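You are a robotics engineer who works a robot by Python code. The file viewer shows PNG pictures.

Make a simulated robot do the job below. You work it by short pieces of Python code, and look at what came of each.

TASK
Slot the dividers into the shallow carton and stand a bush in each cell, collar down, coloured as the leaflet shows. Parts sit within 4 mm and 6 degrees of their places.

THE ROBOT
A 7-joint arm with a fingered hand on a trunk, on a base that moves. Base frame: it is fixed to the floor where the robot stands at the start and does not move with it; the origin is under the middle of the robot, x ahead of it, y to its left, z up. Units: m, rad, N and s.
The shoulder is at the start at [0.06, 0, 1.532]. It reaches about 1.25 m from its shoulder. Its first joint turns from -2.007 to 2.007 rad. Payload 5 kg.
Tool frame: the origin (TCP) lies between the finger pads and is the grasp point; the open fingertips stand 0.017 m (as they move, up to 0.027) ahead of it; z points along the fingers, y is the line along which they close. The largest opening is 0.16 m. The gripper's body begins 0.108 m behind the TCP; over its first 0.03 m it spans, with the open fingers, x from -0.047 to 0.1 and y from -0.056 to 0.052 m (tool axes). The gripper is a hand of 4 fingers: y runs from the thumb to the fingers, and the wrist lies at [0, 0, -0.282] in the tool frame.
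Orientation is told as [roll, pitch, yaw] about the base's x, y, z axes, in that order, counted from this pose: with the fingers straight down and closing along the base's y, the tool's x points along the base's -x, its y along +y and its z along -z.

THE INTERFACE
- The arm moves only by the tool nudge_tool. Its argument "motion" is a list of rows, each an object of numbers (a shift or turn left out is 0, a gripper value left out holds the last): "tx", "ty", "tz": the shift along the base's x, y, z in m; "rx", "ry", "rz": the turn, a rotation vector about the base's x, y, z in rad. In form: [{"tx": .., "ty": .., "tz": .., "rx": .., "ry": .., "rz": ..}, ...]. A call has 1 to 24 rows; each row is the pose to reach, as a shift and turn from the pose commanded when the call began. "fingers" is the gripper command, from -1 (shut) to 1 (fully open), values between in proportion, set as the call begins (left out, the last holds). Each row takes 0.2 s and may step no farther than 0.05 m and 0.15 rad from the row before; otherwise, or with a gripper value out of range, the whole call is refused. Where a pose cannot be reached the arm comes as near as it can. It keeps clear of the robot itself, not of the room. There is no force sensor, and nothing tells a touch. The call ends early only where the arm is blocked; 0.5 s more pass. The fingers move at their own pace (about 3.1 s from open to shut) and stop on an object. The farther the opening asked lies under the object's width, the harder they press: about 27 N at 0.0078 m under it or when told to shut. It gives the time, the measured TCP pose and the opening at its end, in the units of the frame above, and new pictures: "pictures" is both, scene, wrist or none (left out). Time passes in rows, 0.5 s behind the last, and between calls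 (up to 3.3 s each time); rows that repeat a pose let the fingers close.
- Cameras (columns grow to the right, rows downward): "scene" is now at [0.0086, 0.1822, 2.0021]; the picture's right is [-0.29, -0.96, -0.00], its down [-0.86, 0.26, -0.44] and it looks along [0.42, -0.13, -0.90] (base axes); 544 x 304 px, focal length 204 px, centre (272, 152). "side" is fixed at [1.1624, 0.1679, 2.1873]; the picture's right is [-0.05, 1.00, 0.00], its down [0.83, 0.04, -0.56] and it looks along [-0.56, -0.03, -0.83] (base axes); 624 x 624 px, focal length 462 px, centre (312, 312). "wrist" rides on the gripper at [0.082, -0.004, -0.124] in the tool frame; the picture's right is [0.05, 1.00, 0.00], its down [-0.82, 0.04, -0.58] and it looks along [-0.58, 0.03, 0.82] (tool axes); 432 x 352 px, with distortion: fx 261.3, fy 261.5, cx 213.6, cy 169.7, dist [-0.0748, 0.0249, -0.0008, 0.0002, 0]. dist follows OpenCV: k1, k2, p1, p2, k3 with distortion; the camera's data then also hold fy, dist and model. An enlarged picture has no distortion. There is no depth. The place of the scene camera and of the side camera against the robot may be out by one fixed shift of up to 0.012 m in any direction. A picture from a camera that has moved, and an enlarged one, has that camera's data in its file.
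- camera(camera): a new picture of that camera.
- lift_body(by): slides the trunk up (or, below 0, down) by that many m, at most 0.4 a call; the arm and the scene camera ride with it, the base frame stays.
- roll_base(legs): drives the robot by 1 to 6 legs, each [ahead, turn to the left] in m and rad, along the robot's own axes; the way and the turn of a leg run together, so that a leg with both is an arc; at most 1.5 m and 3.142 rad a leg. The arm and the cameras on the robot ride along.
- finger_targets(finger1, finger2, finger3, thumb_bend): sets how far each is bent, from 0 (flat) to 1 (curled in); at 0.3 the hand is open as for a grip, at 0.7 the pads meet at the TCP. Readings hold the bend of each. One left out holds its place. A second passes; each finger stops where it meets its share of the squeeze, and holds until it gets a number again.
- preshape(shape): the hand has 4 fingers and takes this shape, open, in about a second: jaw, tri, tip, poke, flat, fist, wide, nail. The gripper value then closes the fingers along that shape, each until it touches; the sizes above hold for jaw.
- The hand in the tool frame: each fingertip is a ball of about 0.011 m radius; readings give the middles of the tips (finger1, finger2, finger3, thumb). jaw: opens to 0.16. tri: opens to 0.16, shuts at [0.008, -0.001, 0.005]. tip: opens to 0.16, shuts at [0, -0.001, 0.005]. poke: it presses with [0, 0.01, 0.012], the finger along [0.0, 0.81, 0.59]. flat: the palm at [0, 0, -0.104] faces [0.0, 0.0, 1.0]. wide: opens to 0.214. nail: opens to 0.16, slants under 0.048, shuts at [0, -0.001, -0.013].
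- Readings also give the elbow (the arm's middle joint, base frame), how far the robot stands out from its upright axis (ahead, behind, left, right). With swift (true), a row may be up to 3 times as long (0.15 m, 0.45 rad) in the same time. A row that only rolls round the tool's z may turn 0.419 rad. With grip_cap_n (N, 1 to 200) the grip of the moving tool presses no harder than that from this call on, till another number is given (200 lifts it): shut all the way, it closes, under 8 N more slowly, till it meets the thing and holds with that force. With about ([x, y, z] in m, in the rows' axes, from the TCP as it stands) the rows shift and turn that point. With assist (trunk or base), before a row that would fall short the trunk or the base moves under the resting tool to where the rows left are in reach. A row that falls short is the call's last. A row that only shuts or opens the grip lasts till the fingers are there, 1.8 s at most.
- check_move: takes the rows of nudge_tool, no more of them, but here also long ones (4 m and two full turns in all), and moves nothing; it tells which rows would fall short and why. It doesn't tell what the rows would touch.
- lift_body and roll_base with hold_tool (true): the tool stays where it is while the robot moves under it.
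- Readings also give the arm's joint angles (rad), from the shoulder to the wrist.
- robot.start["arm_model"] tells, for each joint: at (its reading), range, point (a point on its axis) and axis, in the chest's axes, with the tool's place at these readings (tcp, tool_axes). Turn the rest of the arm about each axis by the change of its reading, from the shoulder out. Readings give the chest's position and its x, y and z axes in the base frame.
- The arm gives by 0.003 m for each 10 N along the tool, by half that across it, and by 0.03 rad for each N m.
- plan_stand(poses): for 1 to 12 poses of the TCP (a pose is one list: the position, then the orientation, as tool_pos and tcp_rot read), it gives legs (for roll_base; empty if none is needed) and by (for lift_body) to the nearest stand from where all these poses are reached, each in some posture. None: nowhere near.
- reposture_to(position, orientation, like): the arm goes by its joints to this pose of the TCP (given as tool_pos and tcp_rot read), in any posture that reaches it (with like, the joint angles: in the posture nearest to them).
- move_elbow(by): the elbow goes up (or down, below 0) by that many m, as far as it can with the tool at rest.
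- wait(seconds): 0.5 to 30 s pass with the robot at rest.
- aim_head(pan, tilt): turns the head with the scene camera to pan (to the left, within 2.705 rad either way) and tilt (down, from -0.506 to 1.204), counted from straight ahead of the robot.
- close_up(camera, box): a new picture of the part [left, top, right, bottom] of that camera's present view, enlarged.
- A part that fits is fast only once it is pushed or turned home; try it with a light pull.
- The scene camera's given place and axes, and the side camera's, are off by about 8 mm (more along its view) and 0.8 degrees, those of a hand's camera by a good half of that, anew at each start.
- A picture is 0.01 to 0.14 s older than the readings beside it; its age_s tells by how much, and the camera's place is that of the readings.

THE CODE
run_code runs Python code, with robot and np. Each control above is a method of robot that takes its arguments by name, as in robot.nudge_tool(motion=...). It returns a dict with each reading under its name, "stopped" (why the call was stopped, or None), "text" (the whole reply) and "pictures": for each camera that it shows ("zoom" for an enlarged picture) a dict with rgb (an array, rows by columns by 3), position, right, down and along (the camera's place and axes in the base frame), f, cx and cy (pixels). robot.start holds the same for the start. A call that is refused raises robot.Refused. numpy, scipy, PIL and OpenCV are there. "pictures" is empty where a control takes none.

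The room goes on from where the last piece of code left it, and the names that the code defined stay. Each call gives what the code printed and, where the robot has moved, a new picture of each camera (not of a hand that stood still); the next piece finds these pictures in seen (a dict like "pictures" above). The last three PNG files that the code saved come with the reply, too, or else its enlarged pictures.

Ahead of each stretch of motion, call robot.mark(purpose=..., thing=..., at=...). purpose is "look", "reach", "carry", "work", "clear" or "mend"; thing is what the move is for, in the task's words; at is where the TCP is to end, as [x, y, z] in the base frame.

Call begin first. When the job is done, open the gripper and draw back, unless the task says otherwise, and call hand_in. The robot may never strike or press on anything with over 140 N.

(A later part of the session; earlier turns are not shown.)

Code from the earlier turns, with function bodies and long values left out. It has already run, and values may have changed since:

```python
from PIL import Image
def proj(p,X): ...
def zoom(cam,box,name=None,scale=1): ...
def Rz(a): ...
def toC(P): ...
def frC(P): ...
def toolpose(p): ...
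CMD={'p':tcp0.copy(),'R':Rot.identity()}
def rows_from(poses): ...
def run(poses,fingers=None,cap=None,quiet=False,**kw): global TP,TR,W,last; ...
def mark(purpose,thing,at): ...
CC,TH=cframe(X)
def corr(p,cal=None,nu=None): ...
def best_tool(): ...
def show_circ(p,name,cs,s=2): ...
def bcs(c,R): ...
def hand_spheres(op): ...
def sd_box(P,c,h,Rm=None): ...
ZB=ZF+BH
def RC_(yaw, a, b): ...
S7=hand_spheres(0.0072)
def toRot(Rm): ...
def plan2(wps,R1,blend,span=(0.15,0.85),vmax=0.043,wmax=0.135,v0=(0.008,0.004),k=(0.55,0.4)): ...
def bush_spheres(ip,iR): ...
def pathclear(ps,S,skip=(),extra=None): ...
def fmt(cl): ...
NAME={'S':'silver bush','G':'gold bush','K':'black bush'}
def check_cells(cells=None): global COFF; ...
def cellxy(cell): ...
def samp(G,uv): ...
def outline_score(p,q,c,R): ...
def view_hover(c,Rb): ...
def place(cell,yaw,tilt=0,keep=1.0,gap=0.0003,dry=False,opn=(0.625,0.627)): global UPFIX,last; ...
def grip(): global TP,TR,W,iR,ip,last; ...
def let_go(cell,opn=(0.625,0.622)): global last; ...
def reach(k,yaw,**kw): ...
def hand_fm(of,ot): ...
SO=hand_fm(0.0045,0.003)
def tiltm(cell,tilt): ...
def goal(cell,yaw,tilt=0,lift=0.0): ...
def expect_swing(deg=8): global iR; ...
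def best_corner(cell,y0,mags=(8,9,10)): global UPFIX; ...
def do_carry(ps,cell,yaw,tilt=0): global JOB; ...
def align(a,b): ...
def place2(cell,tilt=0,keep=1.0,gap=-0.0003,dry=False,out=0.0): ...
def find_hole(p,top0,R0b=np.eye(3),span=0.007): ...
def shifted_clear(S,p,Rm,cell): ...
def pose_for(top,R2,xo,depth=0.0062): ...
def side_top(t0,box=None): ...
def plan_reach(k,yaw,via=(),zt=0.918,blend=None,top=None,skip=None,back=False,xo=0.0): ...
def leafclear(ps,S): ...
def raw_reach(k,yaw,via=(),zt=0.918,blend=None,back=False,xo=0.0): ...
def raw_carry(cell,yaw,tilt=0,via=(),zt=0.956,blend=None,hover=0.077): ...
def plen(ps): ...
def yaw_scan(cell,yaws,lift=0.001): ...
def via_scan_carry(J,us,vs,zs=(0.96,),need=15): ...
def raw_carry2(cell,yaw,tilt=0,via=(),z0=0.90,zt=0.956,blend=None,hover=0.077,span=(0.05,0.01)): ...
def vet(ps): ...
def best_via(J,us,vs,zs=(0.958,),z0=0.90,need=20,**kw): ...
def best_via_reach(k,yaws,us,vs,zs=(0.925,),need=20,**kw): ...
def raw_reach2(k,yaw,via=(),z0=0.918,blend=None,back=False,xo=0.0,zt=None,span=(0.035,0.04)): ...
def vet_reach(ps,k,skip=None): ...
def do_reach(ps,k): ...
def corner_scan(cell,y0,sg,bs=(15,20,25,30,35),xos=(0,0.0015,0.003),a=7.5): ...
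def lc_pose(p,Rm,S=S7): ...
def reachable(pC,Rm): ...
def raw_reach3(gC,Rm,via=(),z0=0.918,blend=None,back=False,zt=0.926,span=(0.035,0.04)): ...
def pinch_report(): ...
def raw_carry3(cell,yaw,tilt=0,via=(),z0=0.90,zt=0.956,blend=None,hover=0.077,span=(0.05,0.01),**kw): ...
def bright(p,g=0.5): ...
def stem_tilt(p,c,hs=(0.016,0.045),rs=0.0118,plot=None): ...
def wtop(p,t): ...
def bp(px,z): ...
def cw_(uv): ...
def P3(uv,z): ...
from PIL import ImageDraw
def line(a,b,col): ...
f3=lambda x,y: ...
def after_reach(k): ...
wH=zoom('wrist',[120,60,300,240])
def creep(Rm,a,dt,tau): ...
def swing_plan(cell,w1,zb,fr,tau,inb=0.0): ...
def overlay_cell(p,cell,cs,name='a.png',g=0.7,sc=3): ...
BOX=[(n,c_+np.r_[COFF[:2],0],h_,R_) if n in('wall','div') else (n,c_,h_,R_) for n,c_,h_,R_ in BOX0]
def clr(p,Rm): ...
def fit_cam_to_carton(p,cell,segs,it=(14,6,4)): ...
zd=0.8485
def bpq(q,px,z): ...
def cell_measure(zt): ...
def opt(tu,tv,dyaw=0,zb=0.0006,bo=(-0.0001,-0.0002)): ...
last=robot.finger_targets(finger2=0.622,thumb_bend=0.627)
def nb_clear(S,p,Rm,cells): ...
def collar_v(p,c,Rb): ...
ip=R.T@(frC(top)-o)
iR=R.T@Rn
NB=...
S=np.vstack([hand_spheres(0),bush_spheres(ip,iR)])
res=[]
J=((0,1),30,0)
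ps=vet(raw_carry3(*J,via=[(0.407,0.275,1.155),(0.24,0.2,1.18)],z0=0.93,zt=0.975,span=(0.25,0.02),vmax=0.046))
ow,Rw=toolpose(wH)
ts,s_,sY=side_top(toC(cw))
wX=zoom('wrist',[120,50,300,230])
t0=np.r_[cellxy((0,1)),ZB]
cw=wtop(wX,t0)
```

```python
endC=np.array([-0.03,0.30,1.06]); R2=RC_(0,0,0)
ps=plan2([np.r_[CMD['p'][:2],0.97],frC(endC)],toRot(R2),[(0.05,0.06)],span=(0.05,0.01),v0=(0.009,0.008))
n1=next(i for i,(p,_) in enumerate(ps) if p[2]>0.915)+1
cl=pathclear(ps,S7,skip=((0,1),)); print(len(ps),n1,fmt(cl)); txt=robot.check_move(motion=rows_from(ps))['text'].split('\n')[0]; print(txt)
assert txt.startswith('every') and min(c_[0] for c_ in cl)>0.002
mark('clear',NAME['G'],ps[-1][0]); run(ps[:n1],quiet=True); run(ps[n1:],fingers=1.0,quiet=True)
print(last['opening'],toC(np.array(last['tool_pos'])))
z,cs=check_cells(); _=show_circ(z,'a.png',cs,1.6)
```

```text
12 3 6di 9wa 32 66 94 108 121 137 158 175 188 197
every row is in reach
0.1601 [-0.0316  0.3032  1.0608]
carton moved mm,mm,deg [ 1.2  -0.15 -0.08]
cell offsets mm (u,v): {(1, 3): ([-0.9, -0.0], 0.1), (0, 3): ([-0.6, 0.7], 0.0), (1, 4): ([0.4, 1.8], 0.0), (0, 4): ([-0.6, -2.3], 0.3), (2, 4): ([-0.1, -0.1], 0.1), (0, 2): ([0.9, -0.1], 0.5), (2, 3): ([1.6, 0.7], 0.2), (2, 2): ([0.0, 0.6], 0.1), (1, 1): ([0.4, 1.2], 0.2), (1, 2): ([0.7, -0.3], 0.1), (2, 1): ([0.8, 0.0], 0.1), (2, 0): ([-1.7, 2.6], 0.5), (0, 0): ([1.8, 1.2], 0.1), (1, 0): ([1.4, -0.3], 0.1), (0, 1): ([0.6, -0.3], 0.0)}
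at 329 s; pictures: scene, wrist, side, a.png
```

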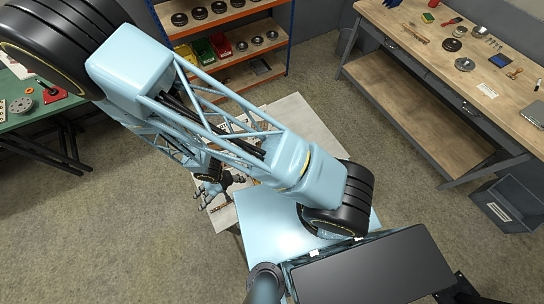

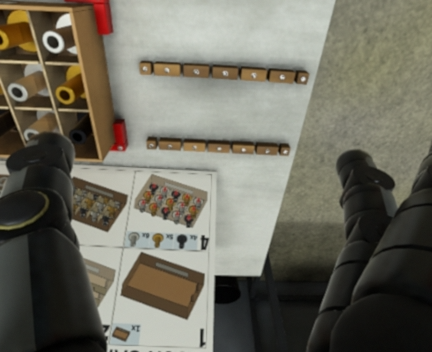

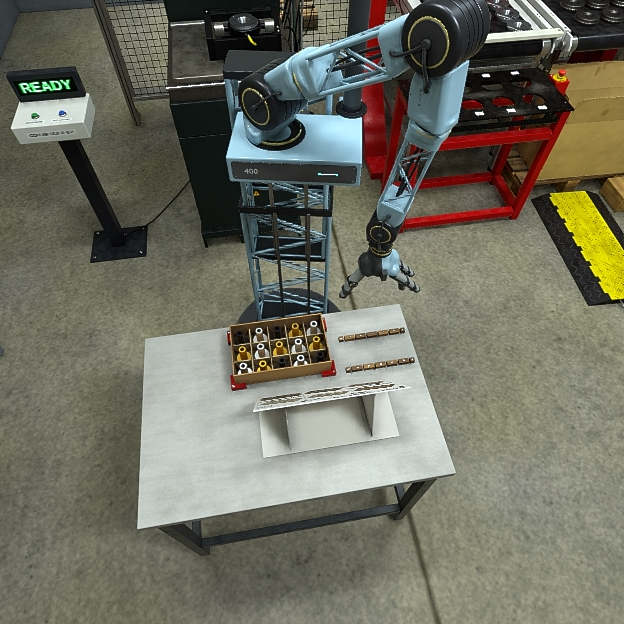

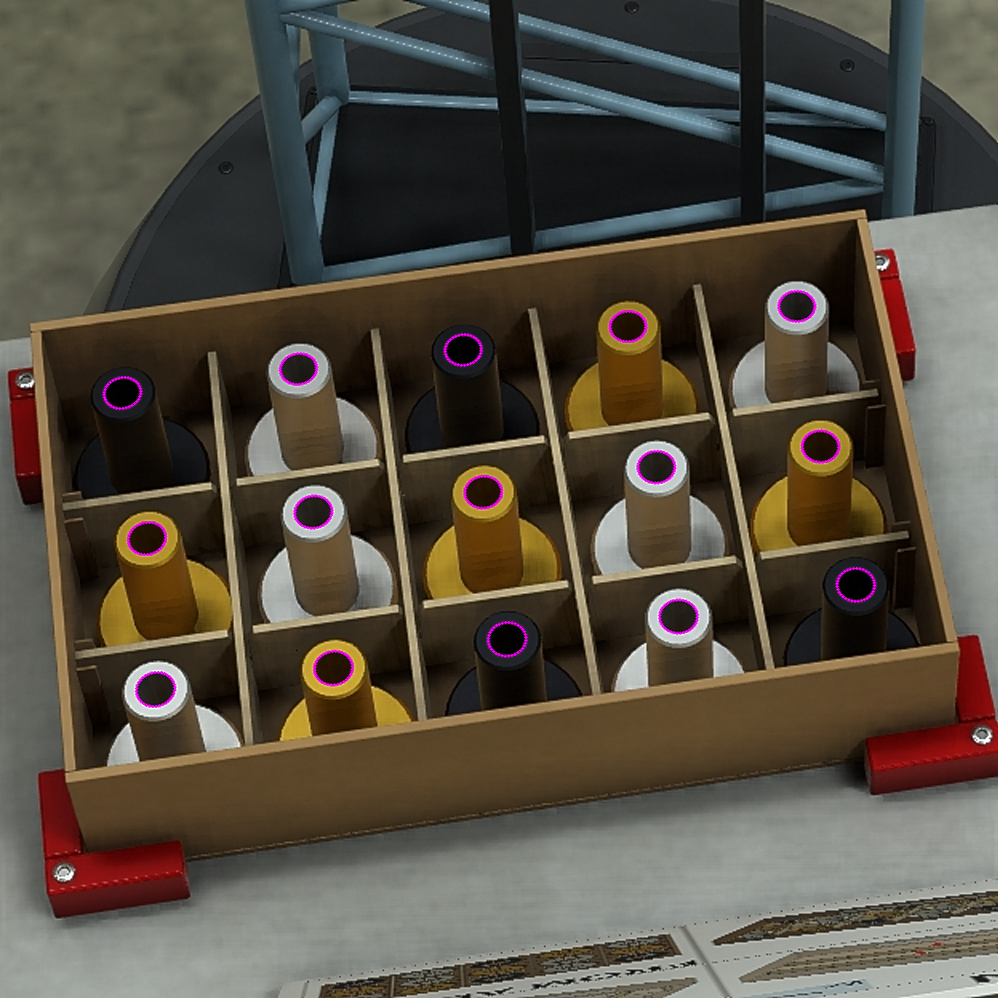

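```python
z=zoom('side',[226,300,336,390]); q=corr(z); sc=2; im=Image.fromarray(z['rgb']).resize((z['rgb'].shape[1]*sc,z['rgb'].shape[0]*sc),Image.BICUBIC); dr=ImageDraw.Draw(im)
g=z['rgb'].astype(float).mean(2,keepdims=True)
def ridge(a,b,ax):
    P=np.linspace(P3(a,zd),P3(b,zd),12); e=Rz(TH)@np.eye(3)[ax]; ds=np.arange(-0.004,0.00401,0.0001)
    prof=np.array([samp(g,proj(q,P+e*d)).mean() for d in ds]); k=np.convolve(prof,np.ones(27)/27,'same'); k[:13]=0; k[-13:]=0
    for x,y in (proj(q,P)+0.5)*sc: dr.ellipse([x-1.5,y-1.5,x+1.5,y+1.5],fill='cyan')
    return round(float(ds[k.argmax()]*1e3),1)
for u in (-0.031,0.031): print('long',u,[ridge((u,v-0.027),(u,v-0.016),0) for v in (-0.124,0,0.124)])
for v in (-0.093,-0.031,0.031,0.093): print('short',v,[ridge((u-0.02,v),(u+0.02,v),1) for u in (-0.062,0,0.05)])
im.crop((0,230,1248,1160)).save('a.png')
s0=robot.start['pictures']['side']['rgb']; s1=robot.camera(camera='side')['pictures']['side']['rgb']
Image.fromarray(np.hstack([s0[290:540,125:470],s1[290:540,125:470]])).resize((1380,500),Image.BICUBIC).save('b.png')
```

```text
long -0.031 [0.1, -0.1, -0.4]
long 0.031 [0.5, 0.1, -0.3]
short -0.093 [-0.7, -1.1, -1.5]
short -0.031 [-0.9, -1.3, -1.6]
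short 0.031 [-2.4, -1.8, -1.3]
short 0.093 [-1.1, -0.6, -0.3]
at 329 s; pictures: a.png, b.png
```

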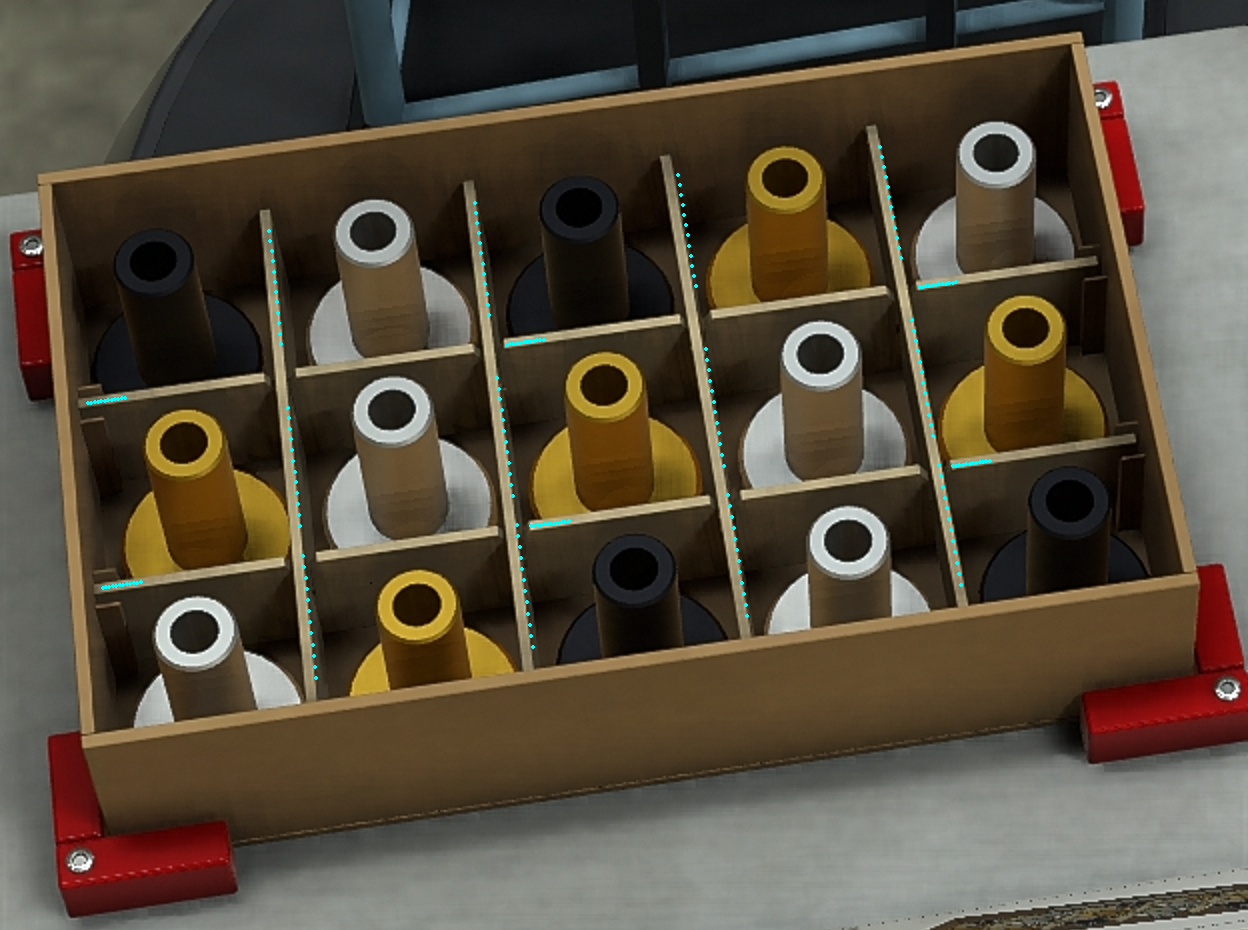

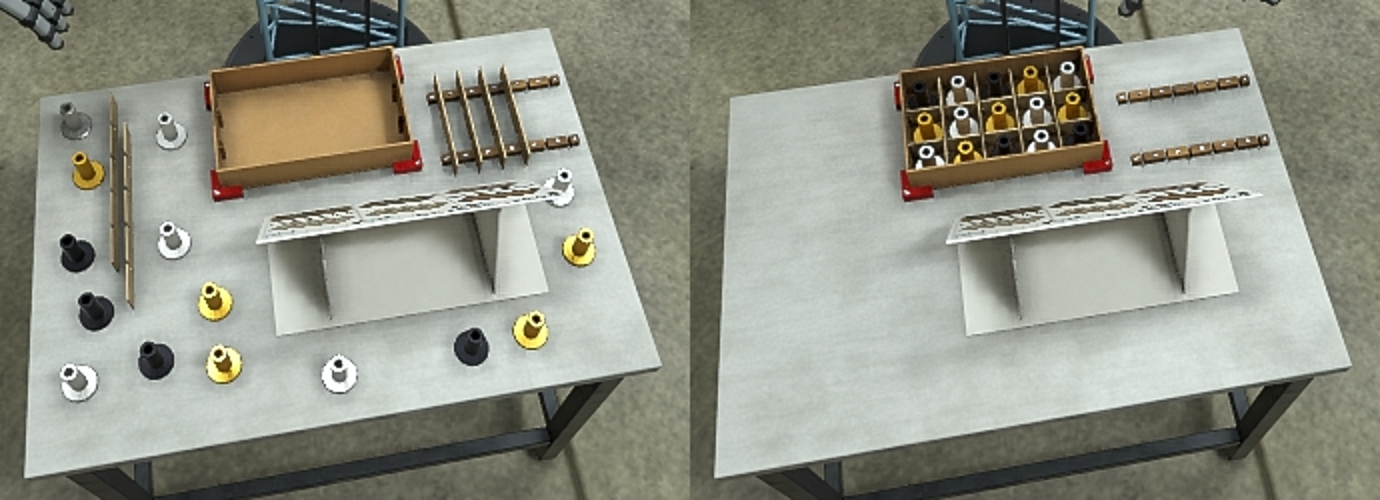

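Request:
hand_in()

```text
Handed in.
```

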